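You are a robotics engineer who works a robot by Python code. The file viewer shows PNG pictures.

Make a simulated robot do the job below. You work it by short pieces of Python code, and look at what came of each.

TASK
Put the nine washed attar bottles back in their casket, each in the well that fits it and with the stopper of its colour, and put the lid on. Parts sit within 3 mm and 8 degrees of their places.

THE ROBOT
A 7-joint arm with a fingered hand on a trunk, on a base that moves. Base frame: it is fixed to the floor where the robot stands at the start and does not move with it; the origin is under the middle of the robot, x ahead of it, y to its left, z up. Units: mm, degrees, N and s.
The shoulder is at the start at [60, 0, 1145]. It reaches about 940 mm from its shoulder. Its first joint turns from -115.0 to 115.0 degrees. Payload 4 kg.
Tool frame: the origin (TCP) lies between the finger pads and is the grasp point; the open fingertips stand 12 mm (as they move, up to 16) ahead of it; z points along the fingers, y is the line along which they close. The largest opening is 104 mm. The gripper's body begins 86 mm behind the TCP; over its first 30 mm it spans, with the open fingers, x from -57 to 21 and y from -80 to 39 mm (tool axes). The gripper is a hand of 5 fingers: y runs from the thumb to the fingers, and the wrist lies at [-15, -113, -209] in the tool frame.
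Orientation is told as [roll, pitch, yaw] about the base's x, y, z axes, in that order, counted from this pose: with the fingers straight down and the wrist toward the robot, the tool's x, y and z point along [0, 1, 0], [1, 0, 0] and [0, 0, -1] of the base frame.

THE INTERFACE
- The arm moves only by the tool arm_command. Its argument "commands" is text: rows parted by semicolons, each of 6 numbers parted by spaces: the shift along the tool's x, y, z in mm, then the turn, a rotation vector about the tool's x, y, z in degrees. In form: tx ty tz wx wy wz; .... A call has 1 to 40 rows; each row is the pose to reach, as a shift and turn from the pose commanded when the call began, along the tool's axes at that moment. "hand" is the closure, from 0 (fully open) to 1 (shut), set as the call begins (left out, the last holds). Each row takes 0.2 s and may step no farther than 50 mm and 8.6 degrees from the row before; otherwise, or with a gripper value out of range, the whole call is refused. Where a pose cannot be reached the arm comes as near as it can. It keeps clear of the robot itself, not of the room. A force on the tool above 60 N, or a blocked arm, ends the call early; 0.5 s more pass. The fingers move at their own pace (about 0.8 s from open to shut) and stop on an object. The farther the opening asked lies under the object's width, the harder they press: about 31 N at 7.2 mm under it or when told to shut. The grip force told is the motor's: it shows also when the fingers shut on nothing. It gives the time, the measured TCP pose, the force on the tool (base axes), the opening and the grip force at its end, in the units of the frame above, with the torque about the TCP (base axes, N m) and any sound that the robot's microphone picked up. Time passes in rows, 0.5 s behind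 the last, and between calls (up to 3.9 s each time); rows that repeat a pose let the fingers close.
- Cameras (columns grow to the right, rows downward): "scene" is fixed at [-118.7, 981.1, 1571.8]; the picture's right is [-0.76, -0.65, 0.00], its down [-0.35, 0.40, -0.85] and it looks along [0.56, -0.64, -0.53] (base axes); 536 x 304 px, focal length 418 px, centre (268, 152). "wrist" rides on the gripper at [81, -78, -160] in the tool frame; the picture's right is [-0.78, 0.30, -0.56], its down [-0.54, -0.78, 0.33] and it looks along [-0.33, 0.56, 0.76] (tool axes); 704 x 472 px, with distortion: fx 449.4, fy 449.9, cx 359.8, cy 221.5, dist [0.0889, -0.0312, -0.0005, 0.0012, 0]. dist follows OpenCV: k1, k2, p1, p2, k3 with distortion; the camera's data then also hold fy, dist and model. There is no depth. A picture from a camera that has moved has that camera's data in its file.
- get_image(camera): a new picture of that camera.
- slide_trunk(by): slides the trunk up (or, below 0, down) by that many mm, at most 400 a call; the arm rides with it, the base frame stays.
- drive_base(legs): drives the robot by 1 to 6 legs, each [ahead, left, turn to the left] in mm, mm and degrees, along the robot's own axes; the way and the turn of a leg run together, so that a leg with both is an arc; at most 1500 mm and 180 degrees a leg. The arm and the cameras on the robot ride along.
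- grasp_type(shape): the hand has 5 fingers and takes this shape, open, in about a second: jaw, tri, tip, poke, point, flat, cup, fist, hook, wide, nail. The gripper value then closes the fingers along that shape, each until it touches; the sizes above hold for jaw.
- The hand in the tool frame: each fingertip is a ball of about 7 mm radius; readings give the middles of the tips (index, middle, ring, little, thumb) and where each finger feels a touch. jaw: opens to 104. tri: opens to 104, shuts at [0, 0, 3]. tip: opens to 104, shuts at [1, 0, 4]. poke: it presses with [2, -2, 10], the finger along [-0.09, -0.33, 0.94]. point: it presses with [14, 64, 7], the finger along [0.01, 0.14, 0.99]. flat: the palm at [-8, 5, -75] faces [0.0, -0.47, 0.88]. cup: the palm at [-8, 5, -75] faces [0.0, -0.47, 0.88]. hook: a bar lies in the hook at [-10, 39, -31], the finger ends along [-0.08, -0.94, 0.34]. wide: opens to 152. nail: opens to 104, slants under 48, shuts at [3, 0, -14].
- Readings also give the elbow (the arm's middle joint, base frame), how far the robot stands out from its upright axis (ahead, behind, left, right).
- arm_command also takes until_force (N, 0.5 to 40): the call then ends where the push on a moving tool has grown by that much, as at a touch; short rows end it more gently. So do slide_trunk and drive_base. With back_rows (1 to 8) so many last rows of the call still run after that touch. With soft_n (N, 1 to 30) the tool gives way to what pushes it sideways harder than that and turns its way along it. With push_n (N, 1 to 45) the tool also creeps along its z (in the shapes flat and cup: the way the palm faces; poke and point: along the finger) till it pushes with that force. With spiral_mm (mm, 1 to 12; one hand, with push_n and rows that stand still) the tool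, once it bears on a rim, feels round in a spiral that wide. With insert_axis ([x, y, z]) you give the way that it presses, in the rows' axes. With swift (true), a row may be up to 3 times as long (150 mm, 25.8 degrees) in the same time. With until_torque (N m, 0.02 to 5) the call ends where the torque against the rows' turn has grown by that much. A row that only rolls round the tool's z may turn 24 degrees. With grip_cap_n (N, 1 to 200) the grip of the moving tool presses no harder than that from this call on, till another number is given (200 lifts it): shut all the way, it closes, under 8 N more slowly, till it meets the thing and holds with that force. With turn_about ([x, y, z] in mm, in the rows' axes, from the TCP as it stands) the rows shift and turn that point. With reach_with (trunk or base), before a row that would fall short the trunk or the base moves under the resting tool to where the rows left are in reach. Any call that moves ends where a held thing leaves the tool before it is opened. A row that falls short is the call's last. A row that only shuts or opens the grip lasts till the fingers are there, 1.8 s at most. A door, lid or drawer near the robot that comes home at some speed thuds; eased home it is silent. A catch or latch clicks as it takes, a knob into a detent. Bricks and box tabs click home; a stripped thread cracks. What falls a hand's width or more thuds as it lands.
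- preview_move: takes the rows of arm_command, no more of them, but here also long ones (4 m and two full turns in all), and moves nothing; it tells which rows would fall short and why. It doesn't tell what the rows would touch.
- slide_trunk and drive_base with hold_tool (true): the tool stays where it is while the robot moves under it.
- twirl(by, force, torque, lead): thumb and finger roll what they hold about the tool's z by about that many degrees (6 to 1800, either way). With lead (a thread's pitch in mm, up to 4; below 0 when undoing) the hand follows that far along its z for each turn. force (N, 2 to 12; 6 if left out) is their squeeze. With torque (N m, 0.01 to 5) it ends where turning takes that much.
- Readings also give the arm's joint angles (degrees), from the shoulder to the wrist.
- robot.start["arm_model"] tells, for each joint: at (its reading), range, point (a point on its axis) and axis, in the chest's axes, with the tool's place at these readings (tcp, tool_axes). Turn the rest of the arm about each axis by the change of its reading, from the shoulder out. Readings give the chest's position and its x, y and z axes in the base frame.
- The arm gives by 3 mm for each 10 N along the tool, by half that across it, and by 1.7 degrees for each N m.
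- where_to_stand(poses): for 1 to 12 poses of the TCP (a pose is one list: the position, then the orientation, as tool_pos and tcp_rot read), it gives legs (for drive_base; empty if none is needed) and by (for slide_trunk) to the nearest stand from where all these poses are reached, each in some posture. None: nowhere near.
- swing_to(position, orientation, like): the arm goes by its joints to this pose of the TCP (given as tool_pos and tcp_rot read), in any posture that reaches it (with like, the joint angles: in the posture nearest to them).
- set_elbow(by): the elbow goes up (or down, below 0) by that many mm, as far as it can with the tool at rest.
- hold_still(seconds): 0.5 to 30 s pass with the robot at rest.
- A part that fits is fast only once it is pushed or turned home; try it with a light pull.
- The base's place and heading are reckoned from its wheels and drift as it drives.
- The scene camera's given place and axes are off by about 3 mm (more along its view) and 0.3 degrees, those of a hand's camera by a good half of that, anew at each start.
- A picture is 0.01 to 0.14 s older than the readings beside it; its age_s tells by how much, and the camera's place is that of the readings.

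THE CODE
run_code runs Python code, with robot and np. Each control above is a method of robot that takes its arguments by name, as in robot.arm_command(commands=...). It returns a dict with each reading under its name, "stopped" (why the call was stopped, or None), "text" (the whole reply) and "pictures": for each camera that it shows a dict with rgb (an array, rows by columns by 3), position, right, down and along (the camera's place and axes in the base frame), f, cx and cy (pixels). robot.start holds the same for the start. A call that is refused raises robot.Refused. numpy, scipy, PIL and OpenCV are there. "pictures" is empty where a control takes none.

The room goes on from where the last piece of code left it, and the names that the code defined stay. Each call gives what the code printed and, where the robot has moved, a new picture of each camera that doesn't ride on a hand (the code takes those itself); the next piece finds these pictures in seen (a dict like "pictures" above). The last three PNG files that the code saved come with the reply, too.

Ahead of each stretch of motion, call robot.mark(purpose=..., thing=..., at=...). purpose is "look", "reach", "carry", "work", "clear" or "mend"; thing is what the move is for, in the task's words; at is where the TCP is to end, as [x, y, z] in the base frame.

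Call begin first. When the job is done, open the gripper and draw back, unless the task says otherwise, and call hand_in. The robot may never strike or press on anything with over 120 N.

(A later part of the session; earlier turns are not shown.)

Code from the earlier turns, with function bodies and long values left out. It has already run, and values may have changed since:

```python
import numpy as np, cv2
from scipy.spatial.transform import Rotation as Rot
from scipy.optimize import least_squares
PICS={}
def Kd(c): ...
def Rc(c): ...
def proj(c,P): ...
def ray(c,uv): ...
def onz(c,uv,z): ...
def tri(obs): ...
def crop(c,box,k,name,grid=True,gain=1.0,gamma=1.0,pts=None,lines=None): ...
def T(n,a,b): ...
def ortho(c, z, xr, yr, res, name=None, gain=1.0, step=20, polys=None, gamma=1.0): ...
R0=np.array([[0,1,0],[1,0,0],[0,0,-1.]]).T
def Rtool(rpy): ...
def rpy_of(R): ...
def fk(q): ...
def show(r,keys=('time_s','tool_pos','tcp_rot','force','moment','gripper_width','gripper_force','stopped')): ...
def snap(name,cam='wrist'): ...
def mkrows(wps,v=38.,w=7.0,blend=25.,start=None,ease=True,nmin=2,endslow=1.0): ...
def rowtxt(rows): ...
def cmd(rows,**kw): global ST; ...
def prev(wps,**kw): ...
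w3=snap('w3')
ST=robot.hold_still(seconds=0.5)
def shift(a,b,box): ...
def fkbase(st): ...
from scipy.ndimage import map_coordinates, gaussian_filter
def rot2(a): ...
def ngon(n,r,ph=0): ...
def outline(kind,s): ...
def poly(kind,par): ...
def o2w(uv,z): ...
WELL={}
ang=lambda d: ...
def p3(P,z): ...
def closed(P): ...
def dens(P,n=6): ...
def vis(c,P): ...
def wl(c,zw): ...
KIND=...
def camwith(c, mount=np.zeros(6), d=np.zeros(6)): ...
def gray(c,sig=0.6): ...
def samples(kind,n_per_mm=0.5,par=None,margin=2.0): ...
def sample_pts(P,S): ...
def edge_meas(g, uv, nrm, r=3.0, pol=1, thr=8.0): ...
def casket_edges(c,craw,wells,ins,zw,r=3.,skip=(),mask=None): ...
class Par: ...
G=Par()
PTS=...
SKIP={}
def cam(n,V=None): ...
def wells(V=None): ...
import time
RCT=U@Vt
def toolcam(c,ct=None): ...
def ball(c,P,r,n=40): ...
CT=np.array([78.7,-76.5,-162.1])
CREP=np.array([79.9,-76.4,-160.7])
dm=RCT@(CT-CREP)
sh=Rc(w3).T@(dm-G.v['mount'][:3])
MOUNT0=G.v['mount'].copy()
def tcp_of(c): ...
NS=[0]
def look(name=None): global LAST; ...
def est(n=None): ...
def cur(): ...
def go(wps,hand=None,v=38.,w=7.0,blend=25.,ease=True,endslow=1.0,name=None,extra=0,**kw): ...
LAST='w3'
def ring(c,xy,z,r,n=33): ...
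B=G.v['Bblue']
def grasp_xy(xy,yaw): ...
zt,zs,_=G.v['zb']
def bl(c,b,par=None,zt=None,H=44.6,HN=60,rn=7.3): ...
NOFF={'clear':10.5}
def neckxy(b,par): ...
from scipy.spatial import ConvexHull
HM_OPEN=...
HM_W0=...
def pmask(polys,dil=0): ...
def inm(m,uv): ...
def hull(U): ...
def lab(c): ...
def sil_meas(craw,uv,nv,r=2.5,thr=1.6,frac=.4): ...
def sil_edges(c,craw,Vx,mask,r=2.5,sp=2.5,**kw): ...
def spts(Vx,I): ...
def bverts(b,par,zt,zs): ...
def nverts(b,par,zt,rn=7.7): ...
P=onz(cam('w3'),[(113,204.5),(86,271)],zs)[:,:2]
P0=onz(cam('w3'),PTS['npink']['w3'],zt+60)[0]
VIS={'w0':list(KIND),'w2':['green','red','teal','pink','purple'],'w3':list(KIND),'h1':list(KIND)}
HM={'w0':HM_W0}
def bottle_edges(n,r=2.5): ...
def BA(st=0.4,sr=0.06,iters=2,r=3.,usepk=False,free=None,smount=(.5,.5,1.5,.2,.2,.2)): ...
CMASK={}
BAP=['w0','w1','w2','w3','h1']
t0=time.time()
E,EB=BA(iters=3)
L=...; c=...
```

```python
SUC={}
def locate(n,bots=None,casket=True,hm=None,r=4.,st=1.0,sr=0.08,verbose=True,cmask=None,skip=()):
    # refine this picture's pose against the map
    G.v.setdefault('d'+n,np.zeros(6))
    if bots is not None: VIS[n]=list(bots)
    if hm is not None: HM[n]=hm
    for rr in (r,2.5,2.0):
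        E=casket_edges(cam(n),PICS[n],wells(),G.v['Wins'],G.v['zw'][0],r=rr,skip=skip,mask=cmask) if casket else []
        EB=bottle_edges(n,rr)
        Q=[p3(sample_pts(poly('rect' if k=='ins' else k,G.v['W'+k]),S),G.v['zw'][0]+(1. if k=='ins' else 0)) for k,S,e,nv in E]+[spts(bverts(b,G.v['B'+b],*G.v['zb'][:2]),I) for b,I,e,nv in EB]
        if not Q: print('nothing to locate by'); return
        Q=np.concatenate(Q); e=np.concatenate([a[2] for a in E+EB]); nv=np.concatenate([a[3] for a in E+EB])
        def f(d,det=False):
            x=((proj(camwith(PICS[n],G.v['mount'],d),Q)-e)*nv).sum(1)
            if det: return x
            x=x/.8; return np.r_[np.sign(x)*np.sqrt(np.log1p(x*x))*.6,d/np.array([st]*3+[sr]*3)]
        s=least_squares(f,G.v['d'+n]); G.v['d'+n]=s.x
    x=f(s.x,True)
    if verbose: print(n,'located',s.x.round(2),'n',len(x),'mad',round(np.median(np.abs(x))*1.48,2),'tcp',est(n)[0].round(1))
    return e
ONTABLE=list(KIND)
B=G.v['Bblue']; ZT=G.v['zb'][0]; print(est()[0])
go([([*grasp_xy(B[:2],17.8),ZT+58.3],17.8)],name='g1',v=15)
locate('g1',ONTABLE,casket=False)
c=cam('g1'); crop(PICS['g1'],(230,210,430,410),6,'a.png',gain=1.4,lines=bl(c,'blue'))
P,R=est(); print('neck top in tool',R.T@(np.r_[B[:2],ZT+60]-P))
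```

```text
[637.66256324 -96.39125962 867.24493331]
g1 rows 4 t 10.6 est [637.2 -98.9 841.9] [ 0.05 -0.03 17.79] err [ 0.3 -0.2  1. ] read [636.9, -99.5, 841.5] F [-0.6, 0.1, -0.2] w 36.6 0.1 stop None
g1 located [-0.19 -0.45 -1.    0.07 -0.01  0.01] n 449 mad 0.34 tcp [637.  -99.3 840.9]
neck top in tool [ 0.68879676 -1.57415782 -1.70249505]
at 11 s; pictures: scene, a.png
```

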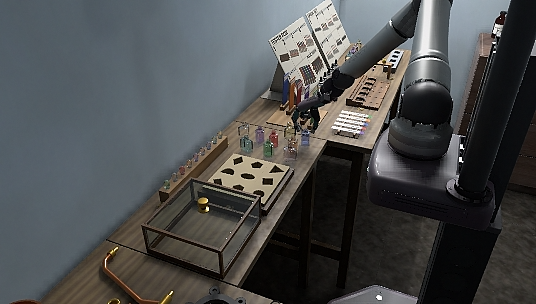

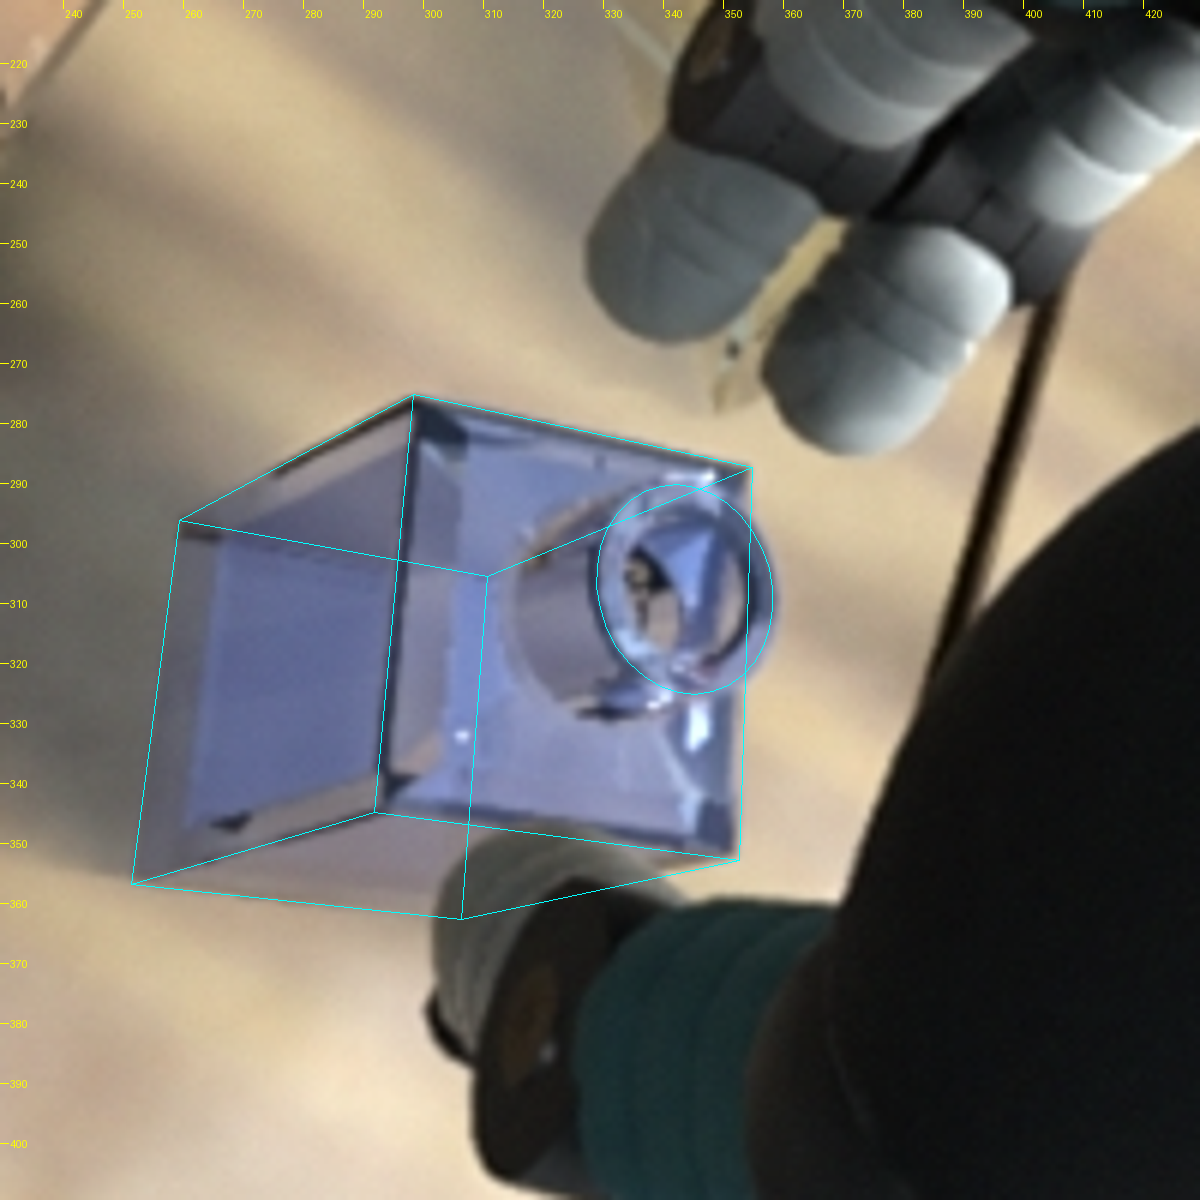

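```python
cmd(np.zeros((1,6)),hand=1.0,grip_cap_n=7.5); print(ST['text']); look('c1')
locate('c1',[b for b in ONTABLE if b not in('blue','yellow')],casket=False)
c=cam('c1'); tc=toolcam(PICS['c1']); ft=np.array(ST['fingertips'])
crop(PICS['c1'],(230,210,430,410),6,'a.png',gain=1.4,lines=bl(c,'blue')+[ball(tc,ft[i],7) for i in (0,1,4)])
```

```text
time_s: 13.1
tool_pos: [637.1, -99.3, 841.1]
tcp_rot: [0.0, 0.1, 17.8]
force: [1.2, -0.2, -0.5]
mean force: [0.01, 0.02, 0.19]
moment: [0.0, 0.06, -0.04]
gripper_width: 10.1
gripper_force: 5.6
shape: tri
fingertips: [[9.2, 6.4, 3.4], [-9.3, 4.4, 2.8], [-24.3, -7.5, -60.7], [-36.8, -7.3, -67.1], [-0.1, -17.1, 2.1]]
touch: [[5.6, 1.9, 2.8], [-4.9, 1.9, 3.0], -, -, [0.1, -11.3, 1.4]]
joint angles: [82.1, 60.8, 40.7, 103.1, -17.2, 5.7, -48.1]
elbow: [308.8, -193.8, 1315.5]
joints allow a turn about the tool's z of: [70.0, -170.0]
trunk travel left (down, up): [-725.0, 265.0]
robot x, y, heading: [117.7, 65.3, 17.6]
stands out: [492.0, 276.0, 276.0, 385.0]
chest position: [119.9, 64.3, 1144.4]
chest axes: [[0.9523, 0.3051, -0.0008], [-0.3051, 0.9523, 0.001], [0.0011, -0.0007, 1.0]]
c1 located [-0.22 -0.44 -1.1   0.06 -0.01  0.  ] n 362 mad 0.37 tcp [637.2 -99.1 840.4]
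at 13 s; pictures: scene, a.png
```

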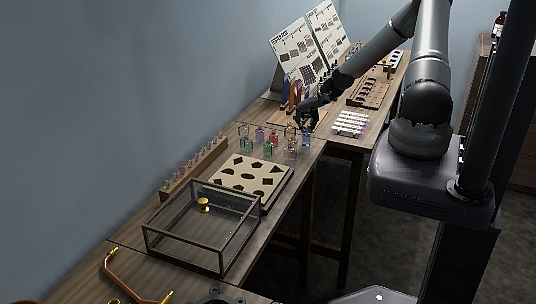

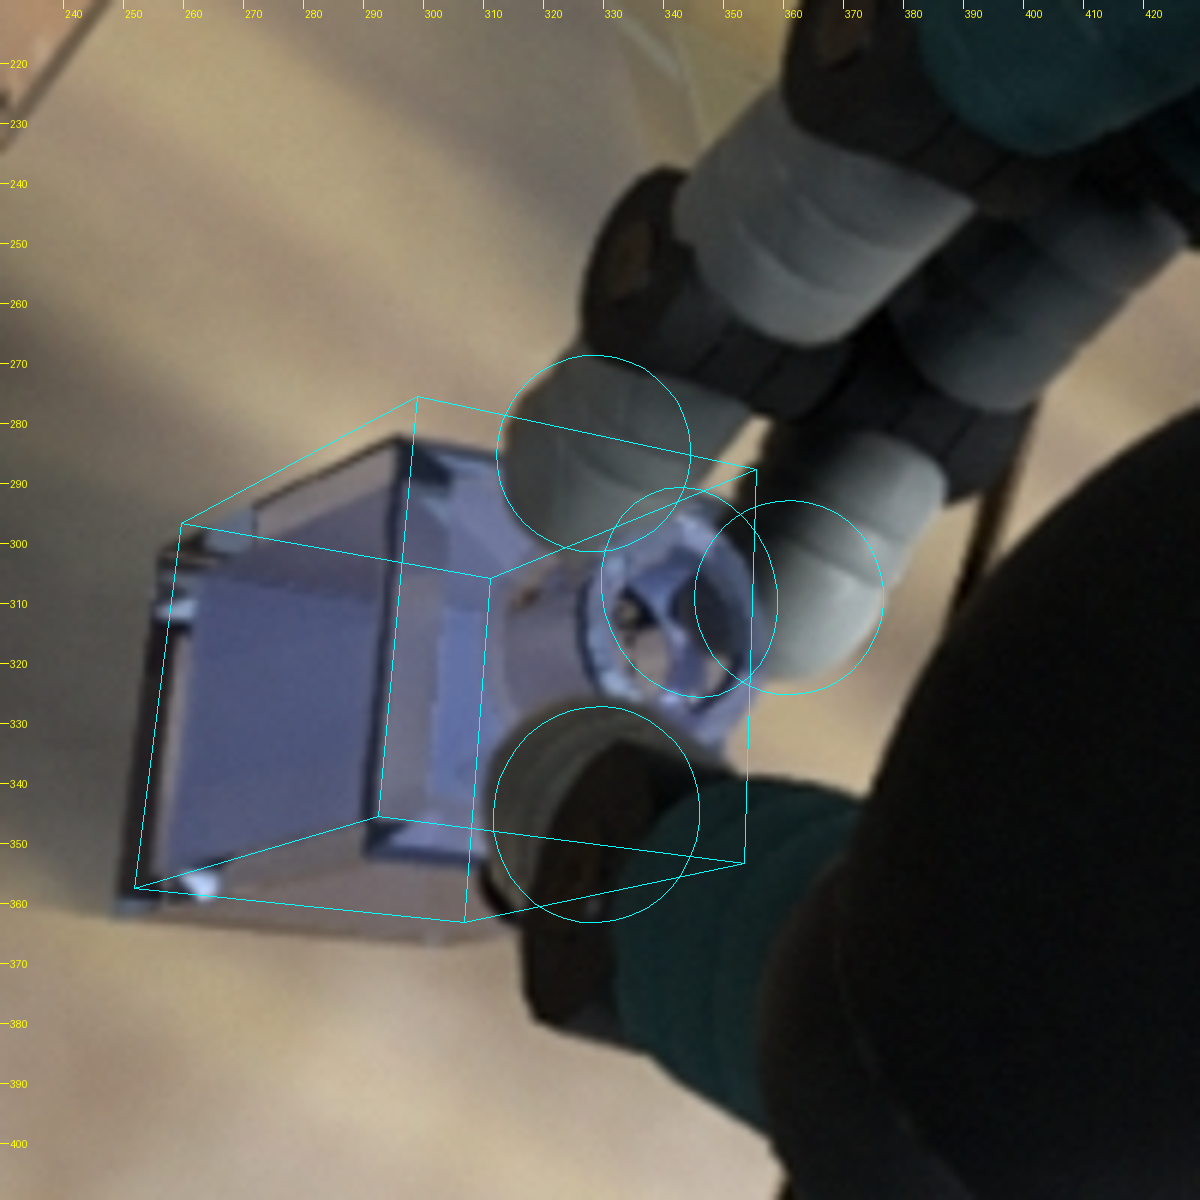

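```python
def RCTt(): return Rot.from_rotvec(np.radians(G.v['mount'][3:])).as_matrix()@RCT
def est(n=None):
    c=cam(n or LAST); R=Rc(c).T@RCTt(); return c['position']-R@CT,R
def camF(n):
    o={k:PICS[n][k] for k in ('rgb','f','fy','cx','cy','dist')}; o['position']=R0@CT; o['right'],o['down'],o['along']=RCTt()@R0.T; return o
HM_HELD=[(311,285),(316,274),(325,265),(326,248),(338,235),(358,224),(360,205),(385,175),(450,141),(480,133),(704,133),(704,472),(500,472),(480,412),(420,442),(380,440),(357,420),(356,402),(335,388),(316,381),(314,365),(307,355),(309,338),(318,328),(312,322),(312,302)]
HN=60.; HB=G.v['zb'][1]-G.v['zb'][0]
def bodyF(b,h):
    # h: neck top x,y,z in the hand frame (ahead,left,up), tilts about x,y, yaw
    par=G.v['B'+b]; P=outline(KIND[b],par[3:])-[NOFF.get(b,0),0]
    V=np.r_[p3(P,-HN),p3(P,HB-HN)]
    R=Rot.from_rotvec(np.radians([h[3],h[4],0])).as_matrix()@Rot.from_euler('z',h[5],degrees=True).as_matrix()
    return V@R.T+h[:3]
def inhand(n,b,h0,sig=(1,1,.4,2,2,8),rs=(8,4,2.5,2),hp=None,extra_mask=(),draw='a.png',picks=None,thr=1.6,gain=1.4):
    c=camF(n); m=pmask([HM_HELD]+list(extra_mask),2); h=np.array(h0,float); hp=h.copy() if hp is None else np.array(hp,float)
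    if picks is not None:
        U=proj(c,bodyF(b,h)); idx=[np.argmin(np.linalg.norm(U-q,axis=1)) for q in picks]
        h=least_squares(lambda x:np.r_[(proj(c,bodyF(b,x)[idx])-picks).ravel()/.6,(x-hp)/sig],h).x
    for r in rs:
        I,e,nv=sil_edges(c,PICS[n],bodyF(b,h),m,r,sp=2.,thr=thr,frac=.5 if r>3 else .4)
        def f(x,det=False):
            y=((proj(c,spts(bodyF(b,x),I))-e)*nv).sum(1)
            if det: return y
            y=y/(.6 if r<3 else 1.5); return np.r_[np.sign(y)*np.sqrt(np.log1p(y*y))*.7,(x-hp)/np.array(sig)]
        h=least_squares(f,h).x
    V=bodyF(b,h); k=len(V)//2
    L=[proj(c,closed(V[:k])),proj(c,closed(V[k:]))]+([proj(c,V[[i,i+k]]) for i in range(k)] if k<8 else [])
    if draw: crop(PICS[n],(205,235,385,405),6,draw,gain=gain,lines=L,pts=e if len(rs) else None)
    if len(rs): print(n,b,'in hand',h.round(2),'n',len(e),'mad',round(np.median(np.abs(f(h,True)))*1.48,2))
    return h
def frameF(n=None):
    P,R=est(n); return P,R@R0.T
def world_of(b,h,n=None):
    P,F=frameF(n); Rb=F@Rot.from_rotvec(np.radians([h[3],h[4],0])).as_matrix()@Rot.from_euler('z',h[5],degrees=True).as_matrix()
    N=P+F@h[:3]; bot=N+Rb@[-NOFF.get(b,0),0,-HN]
    return bot,N,Rb
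def h_from_map(b,n=None):
    P,F=frameF(n); par=G.v['B'+b]; N=np.r_[neckxy(b,par),G.v['zb'][0]+HN]
    return np.r_[F.T@(N-P),0,0,par[2]-rpy_of(est(n)[1])[2]]
h0=h_from_map('blue'); print(h0.round(2)); h0[0]=-4.3
hb=inhand('c1','blue',h0); print(world_of('blue',hb)[0])
SYM={'square':90,'pent':72,'tri':120,'rect':180,'hex':60,'rhomb':180,'half':360,'oval':180}
def wrap(a,p): return (a+p/2)%p-p/2
def place_pose(b,h,zbot,yaw_near,level=True):
    # hand pose that puts the bottle upright over its well with its foot at zbot
    k=KIND[b]; W=G.v['W'+k]
    Rh=Rot.from_rotvec(np.radians([h[3],h[4],0])).as_matrix()@Rot.from_euler('z',h[5],degrees=True).as_matrix()
    yb=yaw_near+h[5]
    if k!='round': yb+=wrap(W[2]-yb,SYM[k])
    F=Rot.from_euler('z',yb,degrees=True).as_matrix()@Rh.T if level else Rot.from_euler('z',yb-h[5],degrees=True).as_matrix()
    ctr=np.array(W[:2])
    if k=='half': ctr=ctr+rot2(W[2])@[(W[4]-G.v['B'+b][4])/2,0]
    P=np.r_[ctr,zbot]-F@(h[:3]+Rh@[-NOFF.get(b,0),0,-HN])
    return P,F@R0
ZW=G.v['zw'][0]
Pp,Rp=place_pose('blue',hb,ZW+1+12,17.8); print(Pp,rpy_of(Rp))
P,R=est()
wps=[(P+[0,0,82],R),([Pp[0],Pp[1],P[2]+82],Rp),(Pp,Rp)]
prev(wps,blend=30)
```

```text
[-1.63  0.66  2.22  0.    0.   18.54]
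c1 blue in hand [-4.98  0.97  2.11  0.4  -0.54 19.2 ] n 78 mad 0.11
[632.44210395 -99.30896764 782.46309334]
[563.46282016 199.39242185 885.67325059] [-0.39572681  0.53770122 17.97146182]
every row is in reach
fingertips at the last pose, as now bent (base frame): [[567.0, 210.0, 884.0], [571.0, 192.0, 884.0], [565.0, 175.0, 949.0], [569.0, 164.0, 954.0], [548.0, 194.0, 886.0]]
at 13 s; pictures: scene, a.png
```

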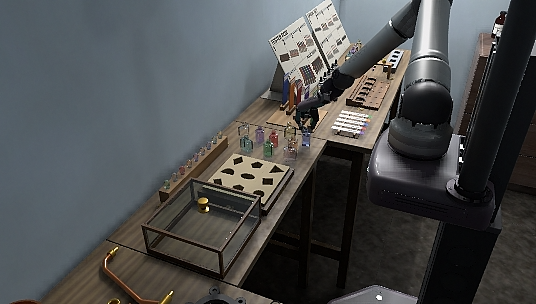

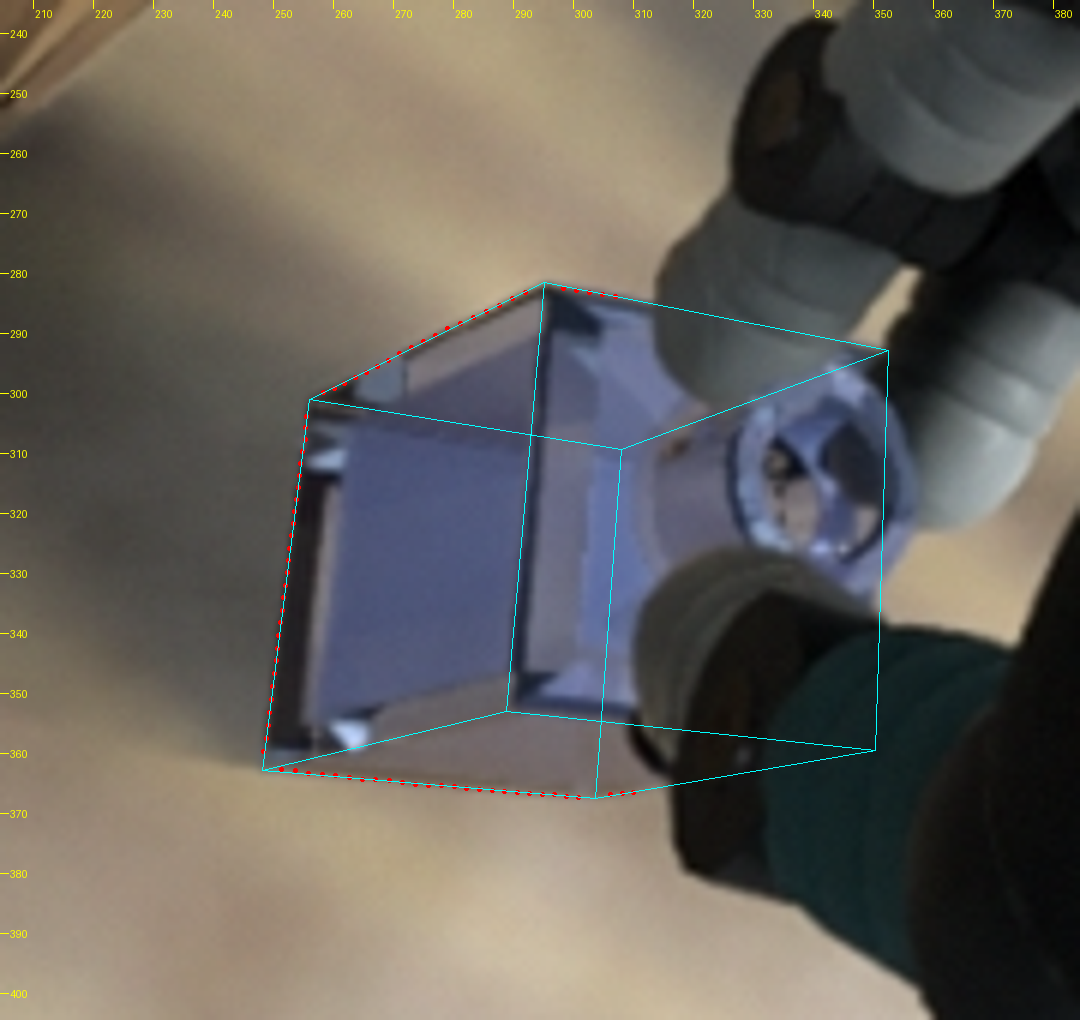

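```python
robot.mark(purpose='carry',thing='blue square bottle',at=[float(Pp[0]),float(Pp[1]),float(Pp[2]-39)])
go(wps,blend=30,name='o1',endslow=1.3); ONTABLE.remove('blue')
def held_mask(n,b,h,dil=4):
    m=pmask([HM_HELD,hull(proj(camF(n),bodyF(b,h)))],dil); return m
def cmask_of(m): return lambda e,Q: ~inm(m,e)
hb2=inhand('o1','blue',hb,rs=(4,2.5,2),sig=(.7,.7,.3,2,2,5))
m=held_mask('o1','blue',hb2); CMASK['o1']=cmask_of(m); HM['o1']=HM_HELD
e=locate('o1',[],cmask=CMASK['o1'])
print('foot',world_of('blue',hb2)[0].round(2),'well',G.v['Wsquare'].round(2))
crop(PICS['o1'],(0,0,500,472),3,'b.png',lines=wl(cam('o1'),ZW),pts=e)
```

```text
o1 rows 14 t 17.3 est [564.5 200.2 884.9] [-0.18  0.54 17.78] err [ 1.   0.8 -0.7] read [564.7, 199.6, 886.7] F [-0.5, -0.6, -0.7] w 6.7 5.4 stop None
o1 blue in hand [-5.21  1.41  2.05 -1.14  0.09 18.8 ] n 72 mad 0.2
o1 located [-0.28 -0.75  1.91 -0.02 -0.02  0.05] n 261 mad 0.25 tcp [564.3 199.4 886.9]
foot [558.74 197.61 829.01] well [558.44 198.8   37.17  15.91]
at 17 s; pictures: scene, a.png, b.png
```

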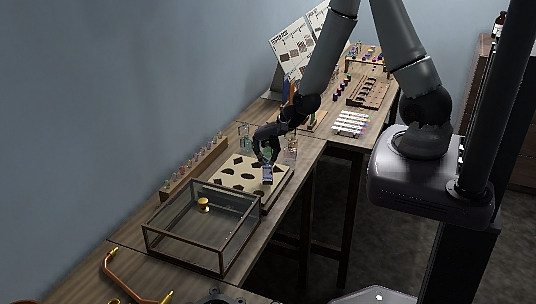

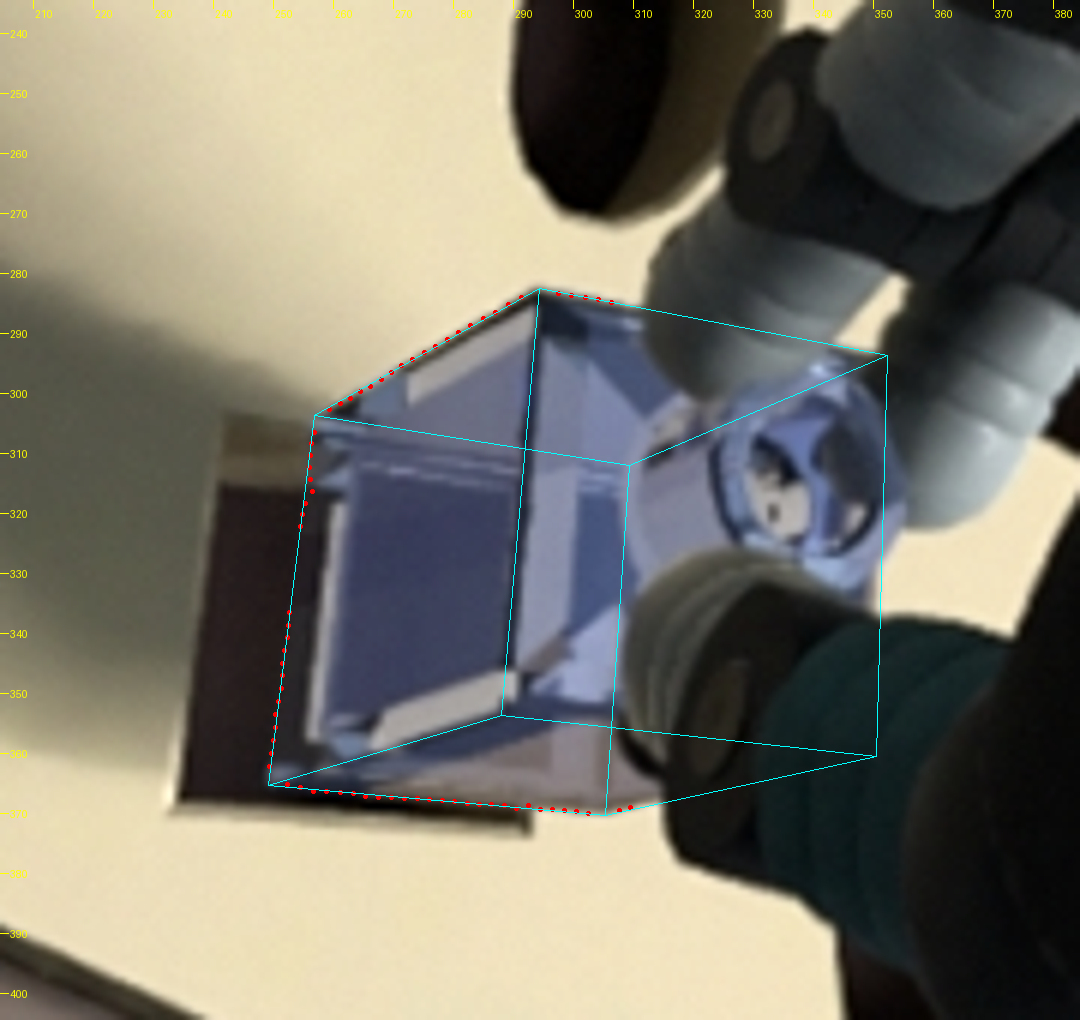

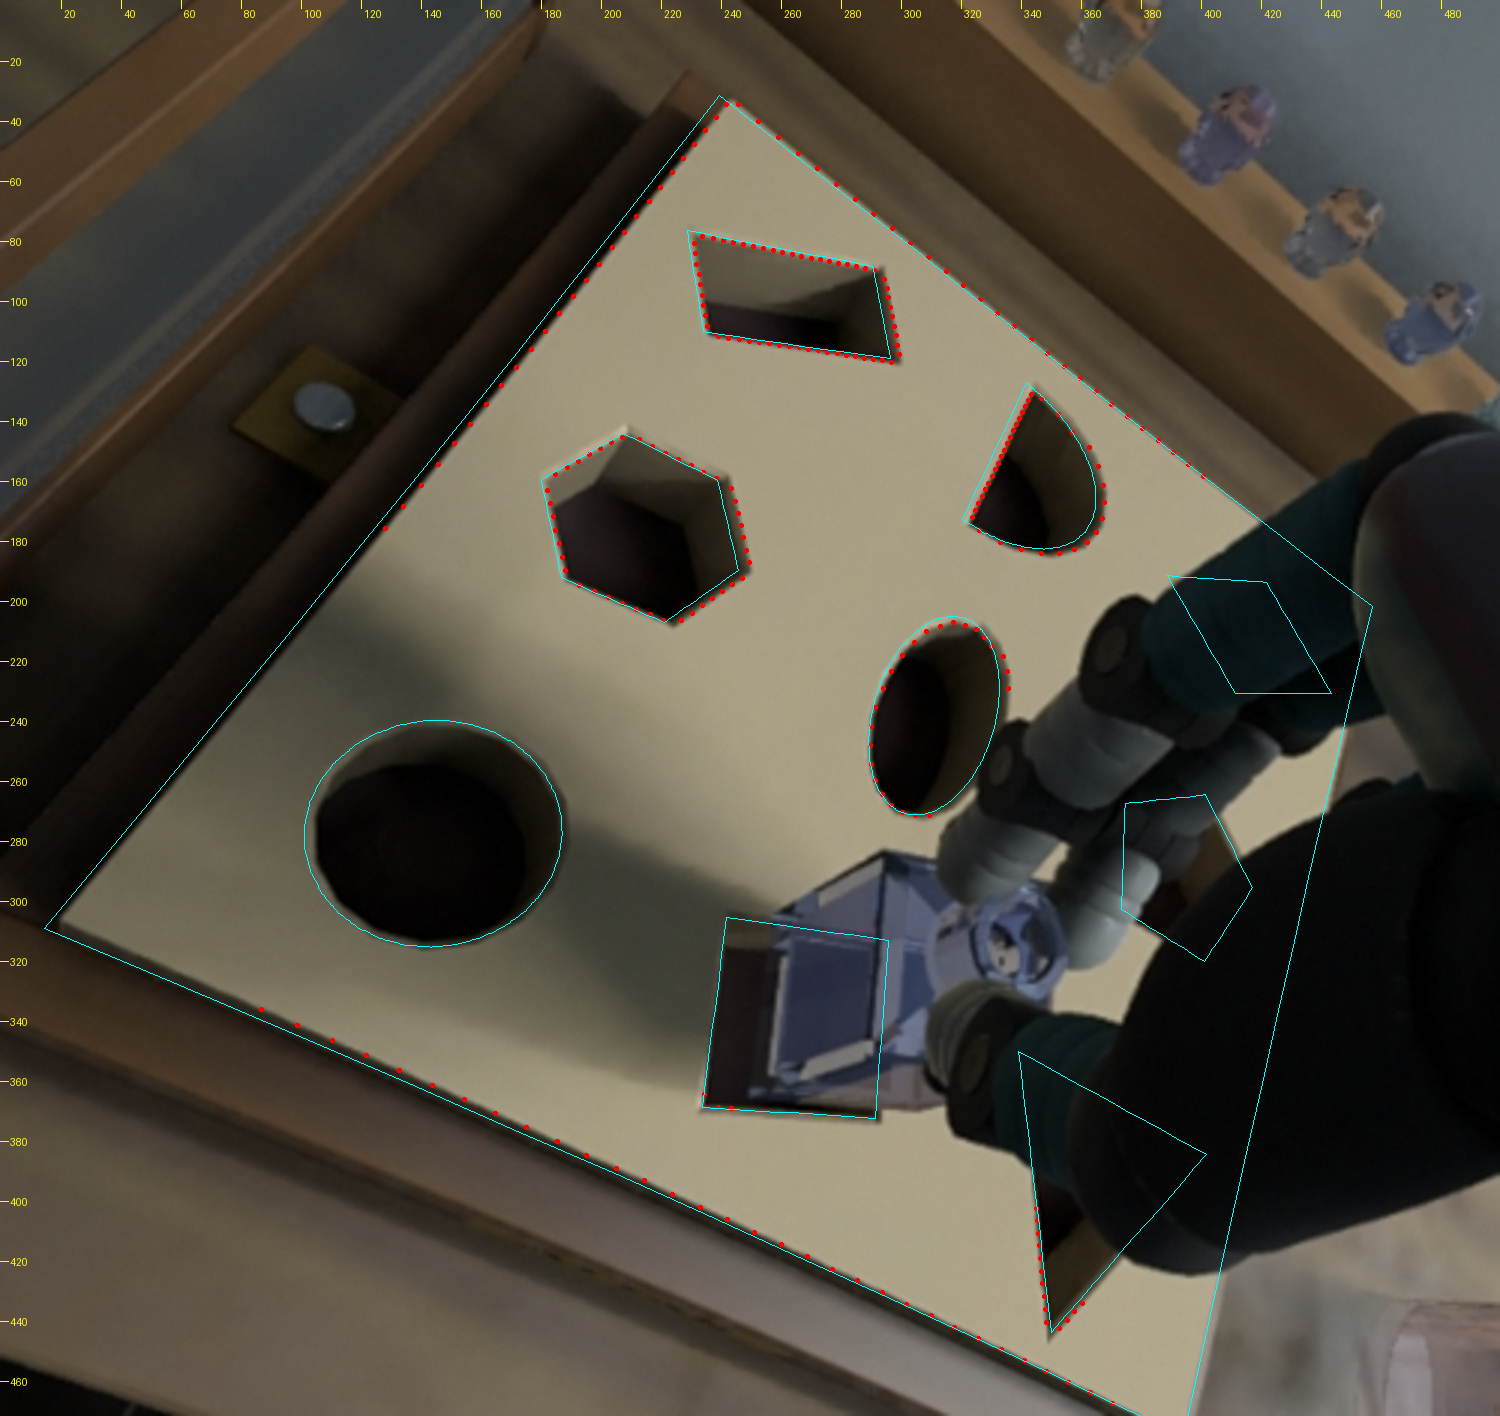

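```python
GRID={'round':(-1,1,0),'square':(-1,0,20),'tri':(-1,-1,60),'hex':(0,1,-20),'oval':(0,0,0),'pent':(0,-1,0),'rect':(1,1,-55),'half':(1,0,-90),'rhomb':(1,-1,-90)}
NOFF['clear']=11.5
for k in WELL: G.v['S'+k]=np.array(G.v['W'+k][3:])-.4
G.v['C']=np.r_[G.v['Wins'][:3],68.,102.]; G.v['cham']=np.array([.5,0,-.6,0,0]); G.v['hoff']=np.array([12.4])
for k in list(WELL)+['ins']: G.v.pop('W'+k)
def wells(V=None):
    V=G.v if V is None else V; C=V['C']; o={}
    for k,(i,j,a) in GRID.items():
        c=C[:2]+rot2(C[2])@[i*C[3],j*C[3]]
        if k=='half': c=c-rot2(C[2]+a)@[V['hoff'][0],0]
        o[k]=np.r_[c,C[2]+a,V['S'+k]]
    o['ins']=np.r_[C[:3],C[4],C[4]]
    return o
def cpts(V,W,k,S):
    P=poly('rect' if k=='ins' else k,W[k]); Q=sample_pts(P,S); i=S[:,0].astype(int)
    tn=P[(i+1)%len(P)]-P[i]; tn/=np.linalg.norm(tn,axis=1,keepdims=True); o=np.c_[tn[:,1],-tn[:,0]]
    if k=='ins': return p3(Q,V['zw'][0]+1.),tn,o
    a=V['cham']; t=a[0]+a[1]*o[:,0]+a[2]*o[:,1]+a[3]*(o[:,0]**2-o[:,1]**2)+a[4]*2*o[:,0]*o[:,1]
    return np.c_[Q+o*t[:,None],V['zw'][0]+t-.2],tn,o
def casket_edges(c,craw,r=3.,skip=(),mask=None):
    g=gray(craw); out=[]; rgb=craw['rgb'].astype(float); W=wells()
    for k,par in W.items():
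        if k in skip: continue
        S=samples('rect' if k=='ins' else k,par=par,n_per_mm=.35); Q,tn,outw=cpts(G.v,W,k,S); i=S[:,0].astype(int)
        m=vis(c,Q)
        if k=='ins':
            facing=((c['position'][:2]-Q[:,:2])*outw).sum(1)>0; m&=~(facing&((i==2)|(i==3)))
        if m.sum()==0: continue
        S,Q,tn,outw=S[m],Q[m],tn[m],outw[m]
        uv=proj(c,Q); tv=proj(c,Q+p3(tn,0)*.5)-uv; tv/=np.linalg.norm(tv,axis=1,keepdims=True)
        nv=np.c_[tv[:,1],-tv[:,0]]; sg=np.sign(((proj(c,Q+p3(outw,0)*.5)-uv)*nv).sum(1)); nv*=sg[:,None]
        if k=='ins': nv=-nv
        e,ok,b,prof=edge_meas(g,uv,nv,r,1,6)
        X=e+3.0*nv; col=np.stack([map_coordinates(rgb[...,j],[X[:,1],X[:,0]],order=1,mode='nearest') for j in range(3)],1)
        r_=col[:,0].clip(1)
        ok&=(col[:,1]>55)&(col[:,1]/r_>.9)&(col[:,1]/r_<1.06)&(col[:,2]/r_<.9)&(col[:,2]/r_>.7)&(b>.09*col[:,1])
        if mask is not None: ok&=mask(e,Q)
        if ok.sum(): out.append((k,S[ok],e[ok],nv[ok]))
    return out
def rob(x): return np.sign(x)*np.sqrt(np.log1p(x*x))
def allpts(V,E,EB,W=None):
    W=wells(V) if W is None else W
    Q=[cpts(V,W,k,S)[0] for k,S,e,nv in E]+[spts(bverts(b,V['B'+b],V['zb'][0],V['zb'][1]),I) for b,I,e,nv in EB]
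    wt=[np.full(len(a[2]),1. if a[0]=='ins' else .6) for a in E]+[np.full(len(a[2]),.7) for a in EB]
    if not Q: return None
    return np.concatenate(Q),np.concatenate([a[2] for a in E+EB]),np.concatenate([a[3] for a in E+EB]),np.concatenate(wt)
def BA(st=0.5,sr=0.06,iters=2,r=3.,free=None,smount=(.5,.5,1.5,.25,.25,.25)):
    for it in range(iters):
        E={n:casket_edges(cam(n),PICS[n],r=r,skip=SKIP.get(n,()),mask=CMASK.get(n)) for n in BAP}
        EB={n:bottle_edges(n,r) for n in BAP}
        keys=[k for k in G.v if (k[0]!='d' or k[1:] in BAP)] if free is None else free
        x0=G.pack(keys)
        def f(x,det=False):
            V=G.un(x); R=[]; D={}; W=wells(V)
            for n in BAP:
                c=cam(n,V); A=allpts(V,E[n],EB[n],W)
                if A is not None:
                    rr=((proj(c,A[0])-A[1])*A[2]).sum(1); R.append(rob(rr/.7)*A[3]); D[n]=rr
                ks=[k for k,o in PTS.items() if n in o]
                if ks:
                    rr=(proj(c,[V['P'+k] for k in ks])-[PTS[k][n] for k in ks]).ravel(); R.append(rob(rr/.5)); D.setdefault('pts',[]).extend(rr)
                s=np.array([st,st,st,sr,sr,sr]) if n!='w0' else np.array([3,3,st,.3,.3,.3]); R.append(V['d'+n]/s)
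            R.append((V['mount']-np.r_[MOUNT0[:3],0,0,0])/np.array(smount)); R.append([(V['cham'][0]-.5)*10]); R.append((x-x0)*5e-2)
            return D if det else np.concatenate(R)
        s=least_squares(f,x0,max_nfev=6,x_scale='jac'); G.v.update(G.un(s.x))
    D=f(s.x,True); print({k:(len(v),round(float(np.median(np.abs(v))*1.48),2)) for k,v in D.items()})
    return E,EB
def locate(n,bots=None,casket=True,hm=None,r=4.,st=1.0,sr=0.08,verbose=True,cmask=None,skip=()):
    G.v.setdefault('d'+n,np.zeros(6))
    if bots is not None: VIS[n]=list(bots)
    if hm is not None: HM[n]=hm
    if cmask is not None: CMASK[n]=cmask
    SKIP[n]=list(skip) if casket else list(GRID)+['ins']
    for rr in (r,2.5,2.0):
        A=allpts(G.v,casket_edges(cam(n),PICS[n],r=rr,skip=SKIP[n],mask=CMASK.get(n)),bottle_edges(n,rr))
        if A is None: print('nothing to locate by'); return
        def f(d,det=False):
            x=((proj(camwith(PICS[n],G.v['mount'],d),A[0])-A[1])*A[2]).sum(1)
            return x if det else np.r_[rob(x/.7)*A[3]*.8,d/np.array([st]*3+[sr]*3)]
        s=least_squares(f,G.v['d'+n]); G.v['d'+n]=s.x
    x=f(s.x,True)
    if verbose: print(n,'located',s.x.round(2),'n',len(x),'mad',round(np.median(np.abs(x))*1.48,2),'tcp',est(n)[0].round(1))
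    return A[1]
def wl(c,zw=None):
    out=[]; zw=G.v['zw'][0]
    for k,v in wells().items():
        P=p3(dens(poly('rect' if k=='ins' else k,v),12 if k not in('round','oval','half') else 2),zw+(k=='ins')); m=vis(c,P)
        if m.sum()>2: out.append(proj(c,P[m]))
    return out
SKIP['g1']=list(GRID)+['ins']; SKIP['w3']=['ins']
PTS['scr3']={'w1':(52.8,238.3),'o1':(107.3,134.7)}; G.v['Pscr3']=tri([(cam(n),np.array(u)) for n,u in PTS['scr3'].items()])[0]
BAP=['w0','w1','w2','w3','h1','g1','o1']
t0=time.time(); E,EB=BA(iters=3); print(time.time()-t0)
for k,v in G.v.items(): print(k,np.round(v,2))
crop(PICS['o1'],(0,0,500,472),3,'b.png',lines=wl(cam('o1')),pts=np.concatenate([a[2] for a in E['o1']]))
```

```text
{'w0': (500, 0.2), 'pts': (92, 0.2), 'w1': (462, 0.14), 'w2': (491, 0.16), 'w3': (468, 0.32), 'h1': (513, 0.31), 'g1': (457, 0.35), 'o1': (282, 0.18)}
24.800783157348633
zw [813.74]
mount [ 1.68  0.27 -0.74  0.11 -0.17 -0.3 ]
zb [782.77 827.23 848.42]
Bblue [635.36 -99.51  36.17  15.06]
Borange [636.67 -27.48  30.68  19.35]
Byellow [710.36 -98.78  86.9   26.05]
Bteal [763.95  75.06  -5.42  20.37  10.82]
Bgreen [687.    45.13  49.48  18.52]
Bpurple [773.65  -6.73 -60.85  26.33  16.88]
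Bclear [849.61   6.   171.96  21.1   28.22]
Pscr1 [660.58  99.31 786.26]
Ptab1a [673.95  93.62 784.54]
Ptab1b [652.32  86.88 784.14]
Pscr2 [857.66  91.7  785.86]
Ptab2b [850.07  79.7  781.79]
Prackb [837.25  98.37 781.65]
Prackt [841.38  98.   819.22]
Pnblue [635.72 -99.25 842.28]
Pnred [714.9  -13.79 842.5 ]
Pngreen [687.    45.74 842.02]
Pnclear [838.03   8.07 840.61]
Pnpurple [774.96  -6.27 841.36]
Pnteal [762.61  75.85 843.54]
Pnorange [634.73 -27.91 845.12]
Pnpink [610.41  21.18 841.68]
dw0 [-0.38  0.3  -0.31 -0.13  0.19  0.21]
dw1 [-0.01  0.27 -0.49  0.04  0.02 -0.06]
dw2 [0.01 0.02 0.03 0.01 0.01 0.03]
dw3 [ 0.04  0.42  0.98 -0.08 -0.01  0.  ]
Bred [714.14 -14.09   7.6   16.77]
Bpink [610.32  21.26  23.65  22.49  12.61]
dh1 [ 0.39  0.07 -0.64  0.    0.02 -0.02]
dg1 [-0.16 -0.48 -0.68  0.06  0.    0.  ]
dc1 [-0.22 -0.44 -1.1   0.06 -0.01  0.  ]
do1 [-0.27 -0.32  1.1  -0.02 -0.04  0.02]
Srect [21.3  11.51]
Srhomb [27.75 17.4 ]
Shex [19.31]
Spent [20.06]
Ssquare [15.54]
Stri [27.24]
Shalf [22.14 27.66]
Soval [23.25 13.11]
Sround [17.54]
C [623.22 219.77  17.3   68.05 102.28]
cham [ 0.49  0.2  -0.6  -0.23 -0.19]
hoff [11.72]
Pscr3 [585.65 340.33 786.45]
at 17 s; pictures: b.png
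```

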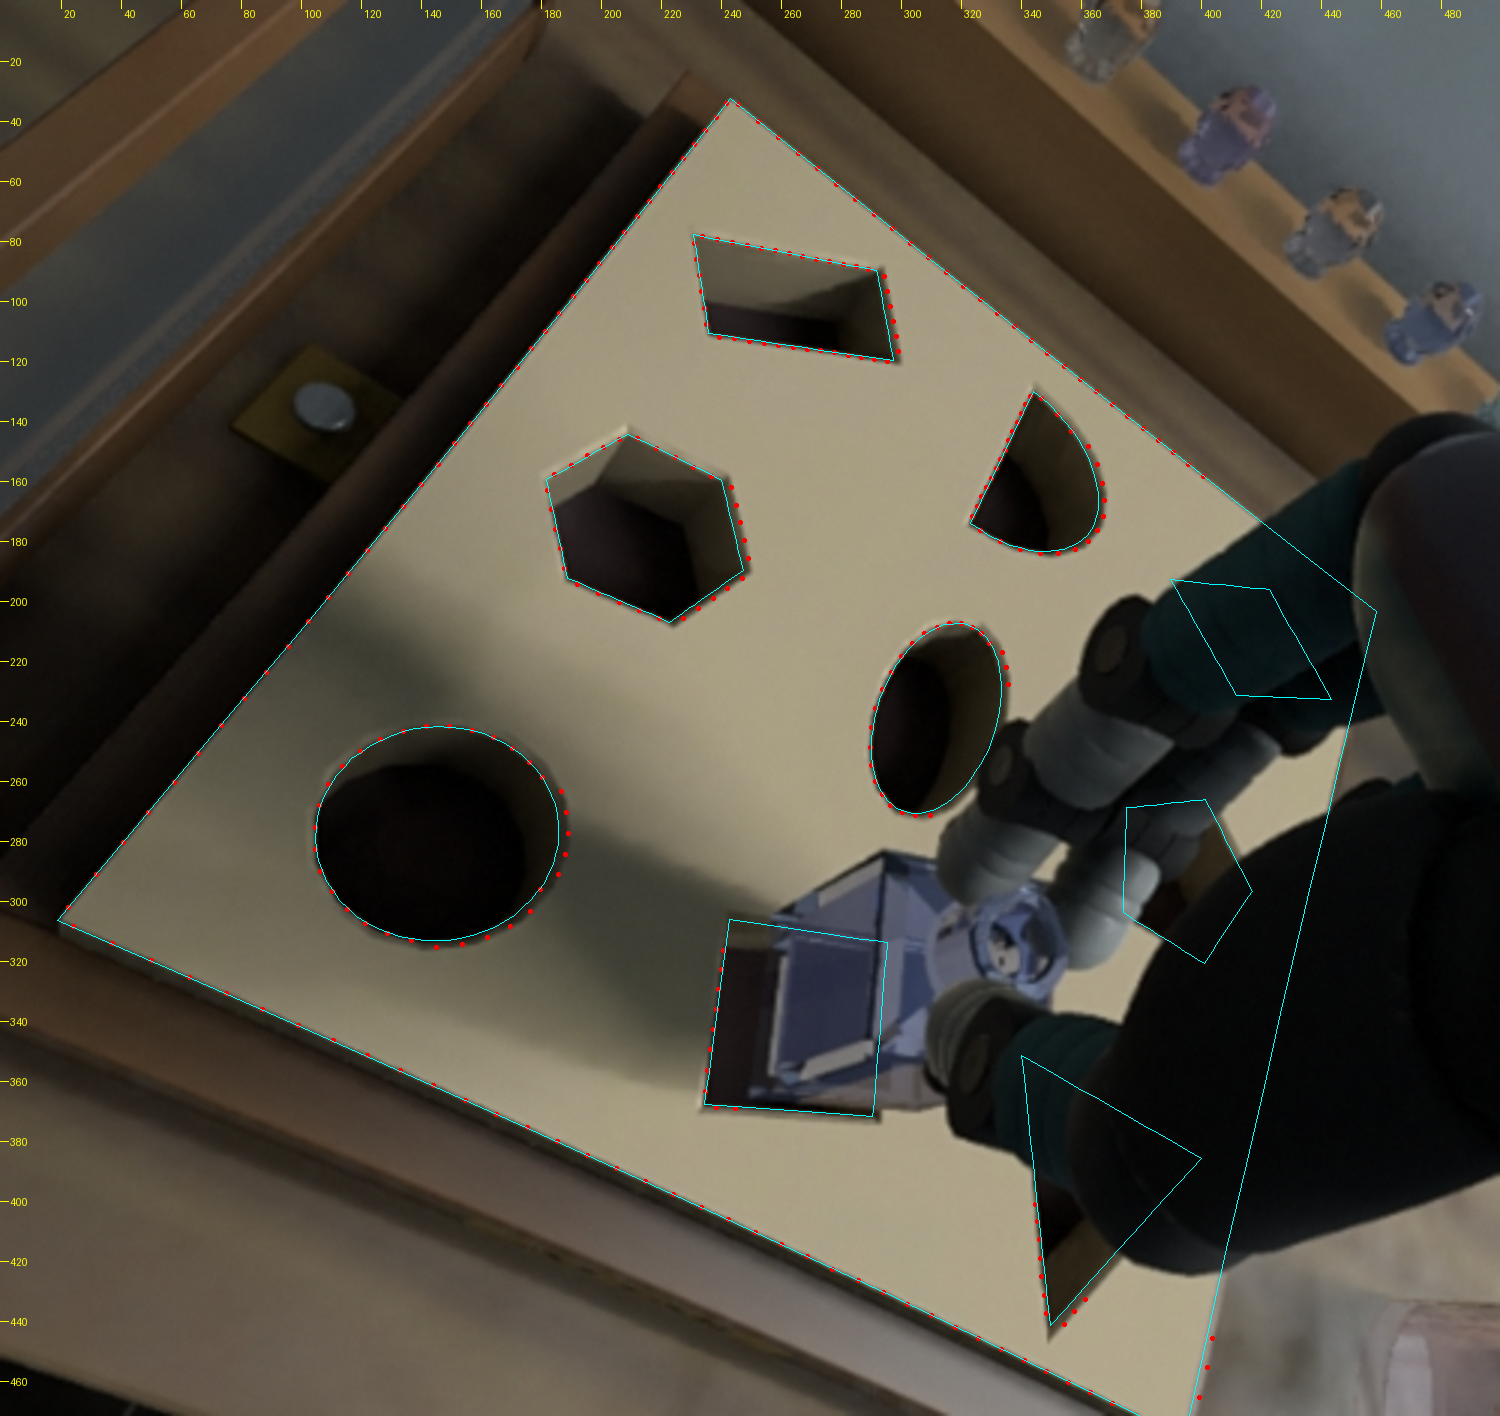

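```python
ZW=G.v['zw'][0]; ZT=G.v['zb'][0]; HB=G.v['zb'][1]-ZT
def place_pose(b,h,zbot,yaw_near,level=True):
    k=KIND[b]; W=wells()[k]
    Rh=Rot.from_rotvec(np.radians([h[3],h[4],0])).as_matrix()@Rot.from_euler('z',h[5],degrees=True).as_matrix()
    yb=yaw_near+h[5]
    if k!='round': yb+=wrap(W[2]-yb,SYM[k])
    F=Rot.from_euler('z',yb,degrees=True).as_matrix()@Rh.T if level else Rot.from_euler('z',yb-h[5],degrees=True).as_matrix()
    ctr=np.array(W[:2])
    if k=='half': ctr=ctr+rot2(W[2])@[.5,0]
    P=np.r_[ctr,zbot]-F@(h[:3]+Rh@[-NOFF.get(b,0),0,-HN])
    return P,F@R0
c=cam('o1'); L=[]
for k in ('hex','rect','round','square'):
    L+=[proj(c,p3(closed(poly(k,wells()[k])),z)) for z in (ZW,788.5)]
crop(PICS['o1'],(90,60,320,330),5,'b.png',lines=L,gain=1.5,gamma=.6)
hb2=inhand('o1','blue',hb2,hp=hb,rs=(2.5,2),sig=(.7,.7,.3,2,2,5))
bot,N,Rb=world_of('blue',hb2); print(bot.round(2),wells()['square'].round(2),Rot.from_matrix(Rb).as_euler('xyz',degrees=True).round(2))
Pp,Rp=place_pose('blue',hb2,ZW+1+4,17.8); print(Pp.round(2),rpy_of(Rp).round(2),est()[0].round(2),rpy_of(est()[1]).round(2))
```

```text
o1 blue in hand [-5.3   1.14  2.05 -1.26  0.1  18.79] n 73 mad 0.19
[558.81 197.64 828.27] [558.25 199.53  37.3   15.54] [-1.21  1.04 36.57]
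[563.62 200.17 876.68] [ 1.26 -0.1  18.51] [564.31 199.82 886.15] [-0.22  0.5  17.79]
at 17 s; pictures: b.png, a.png
```

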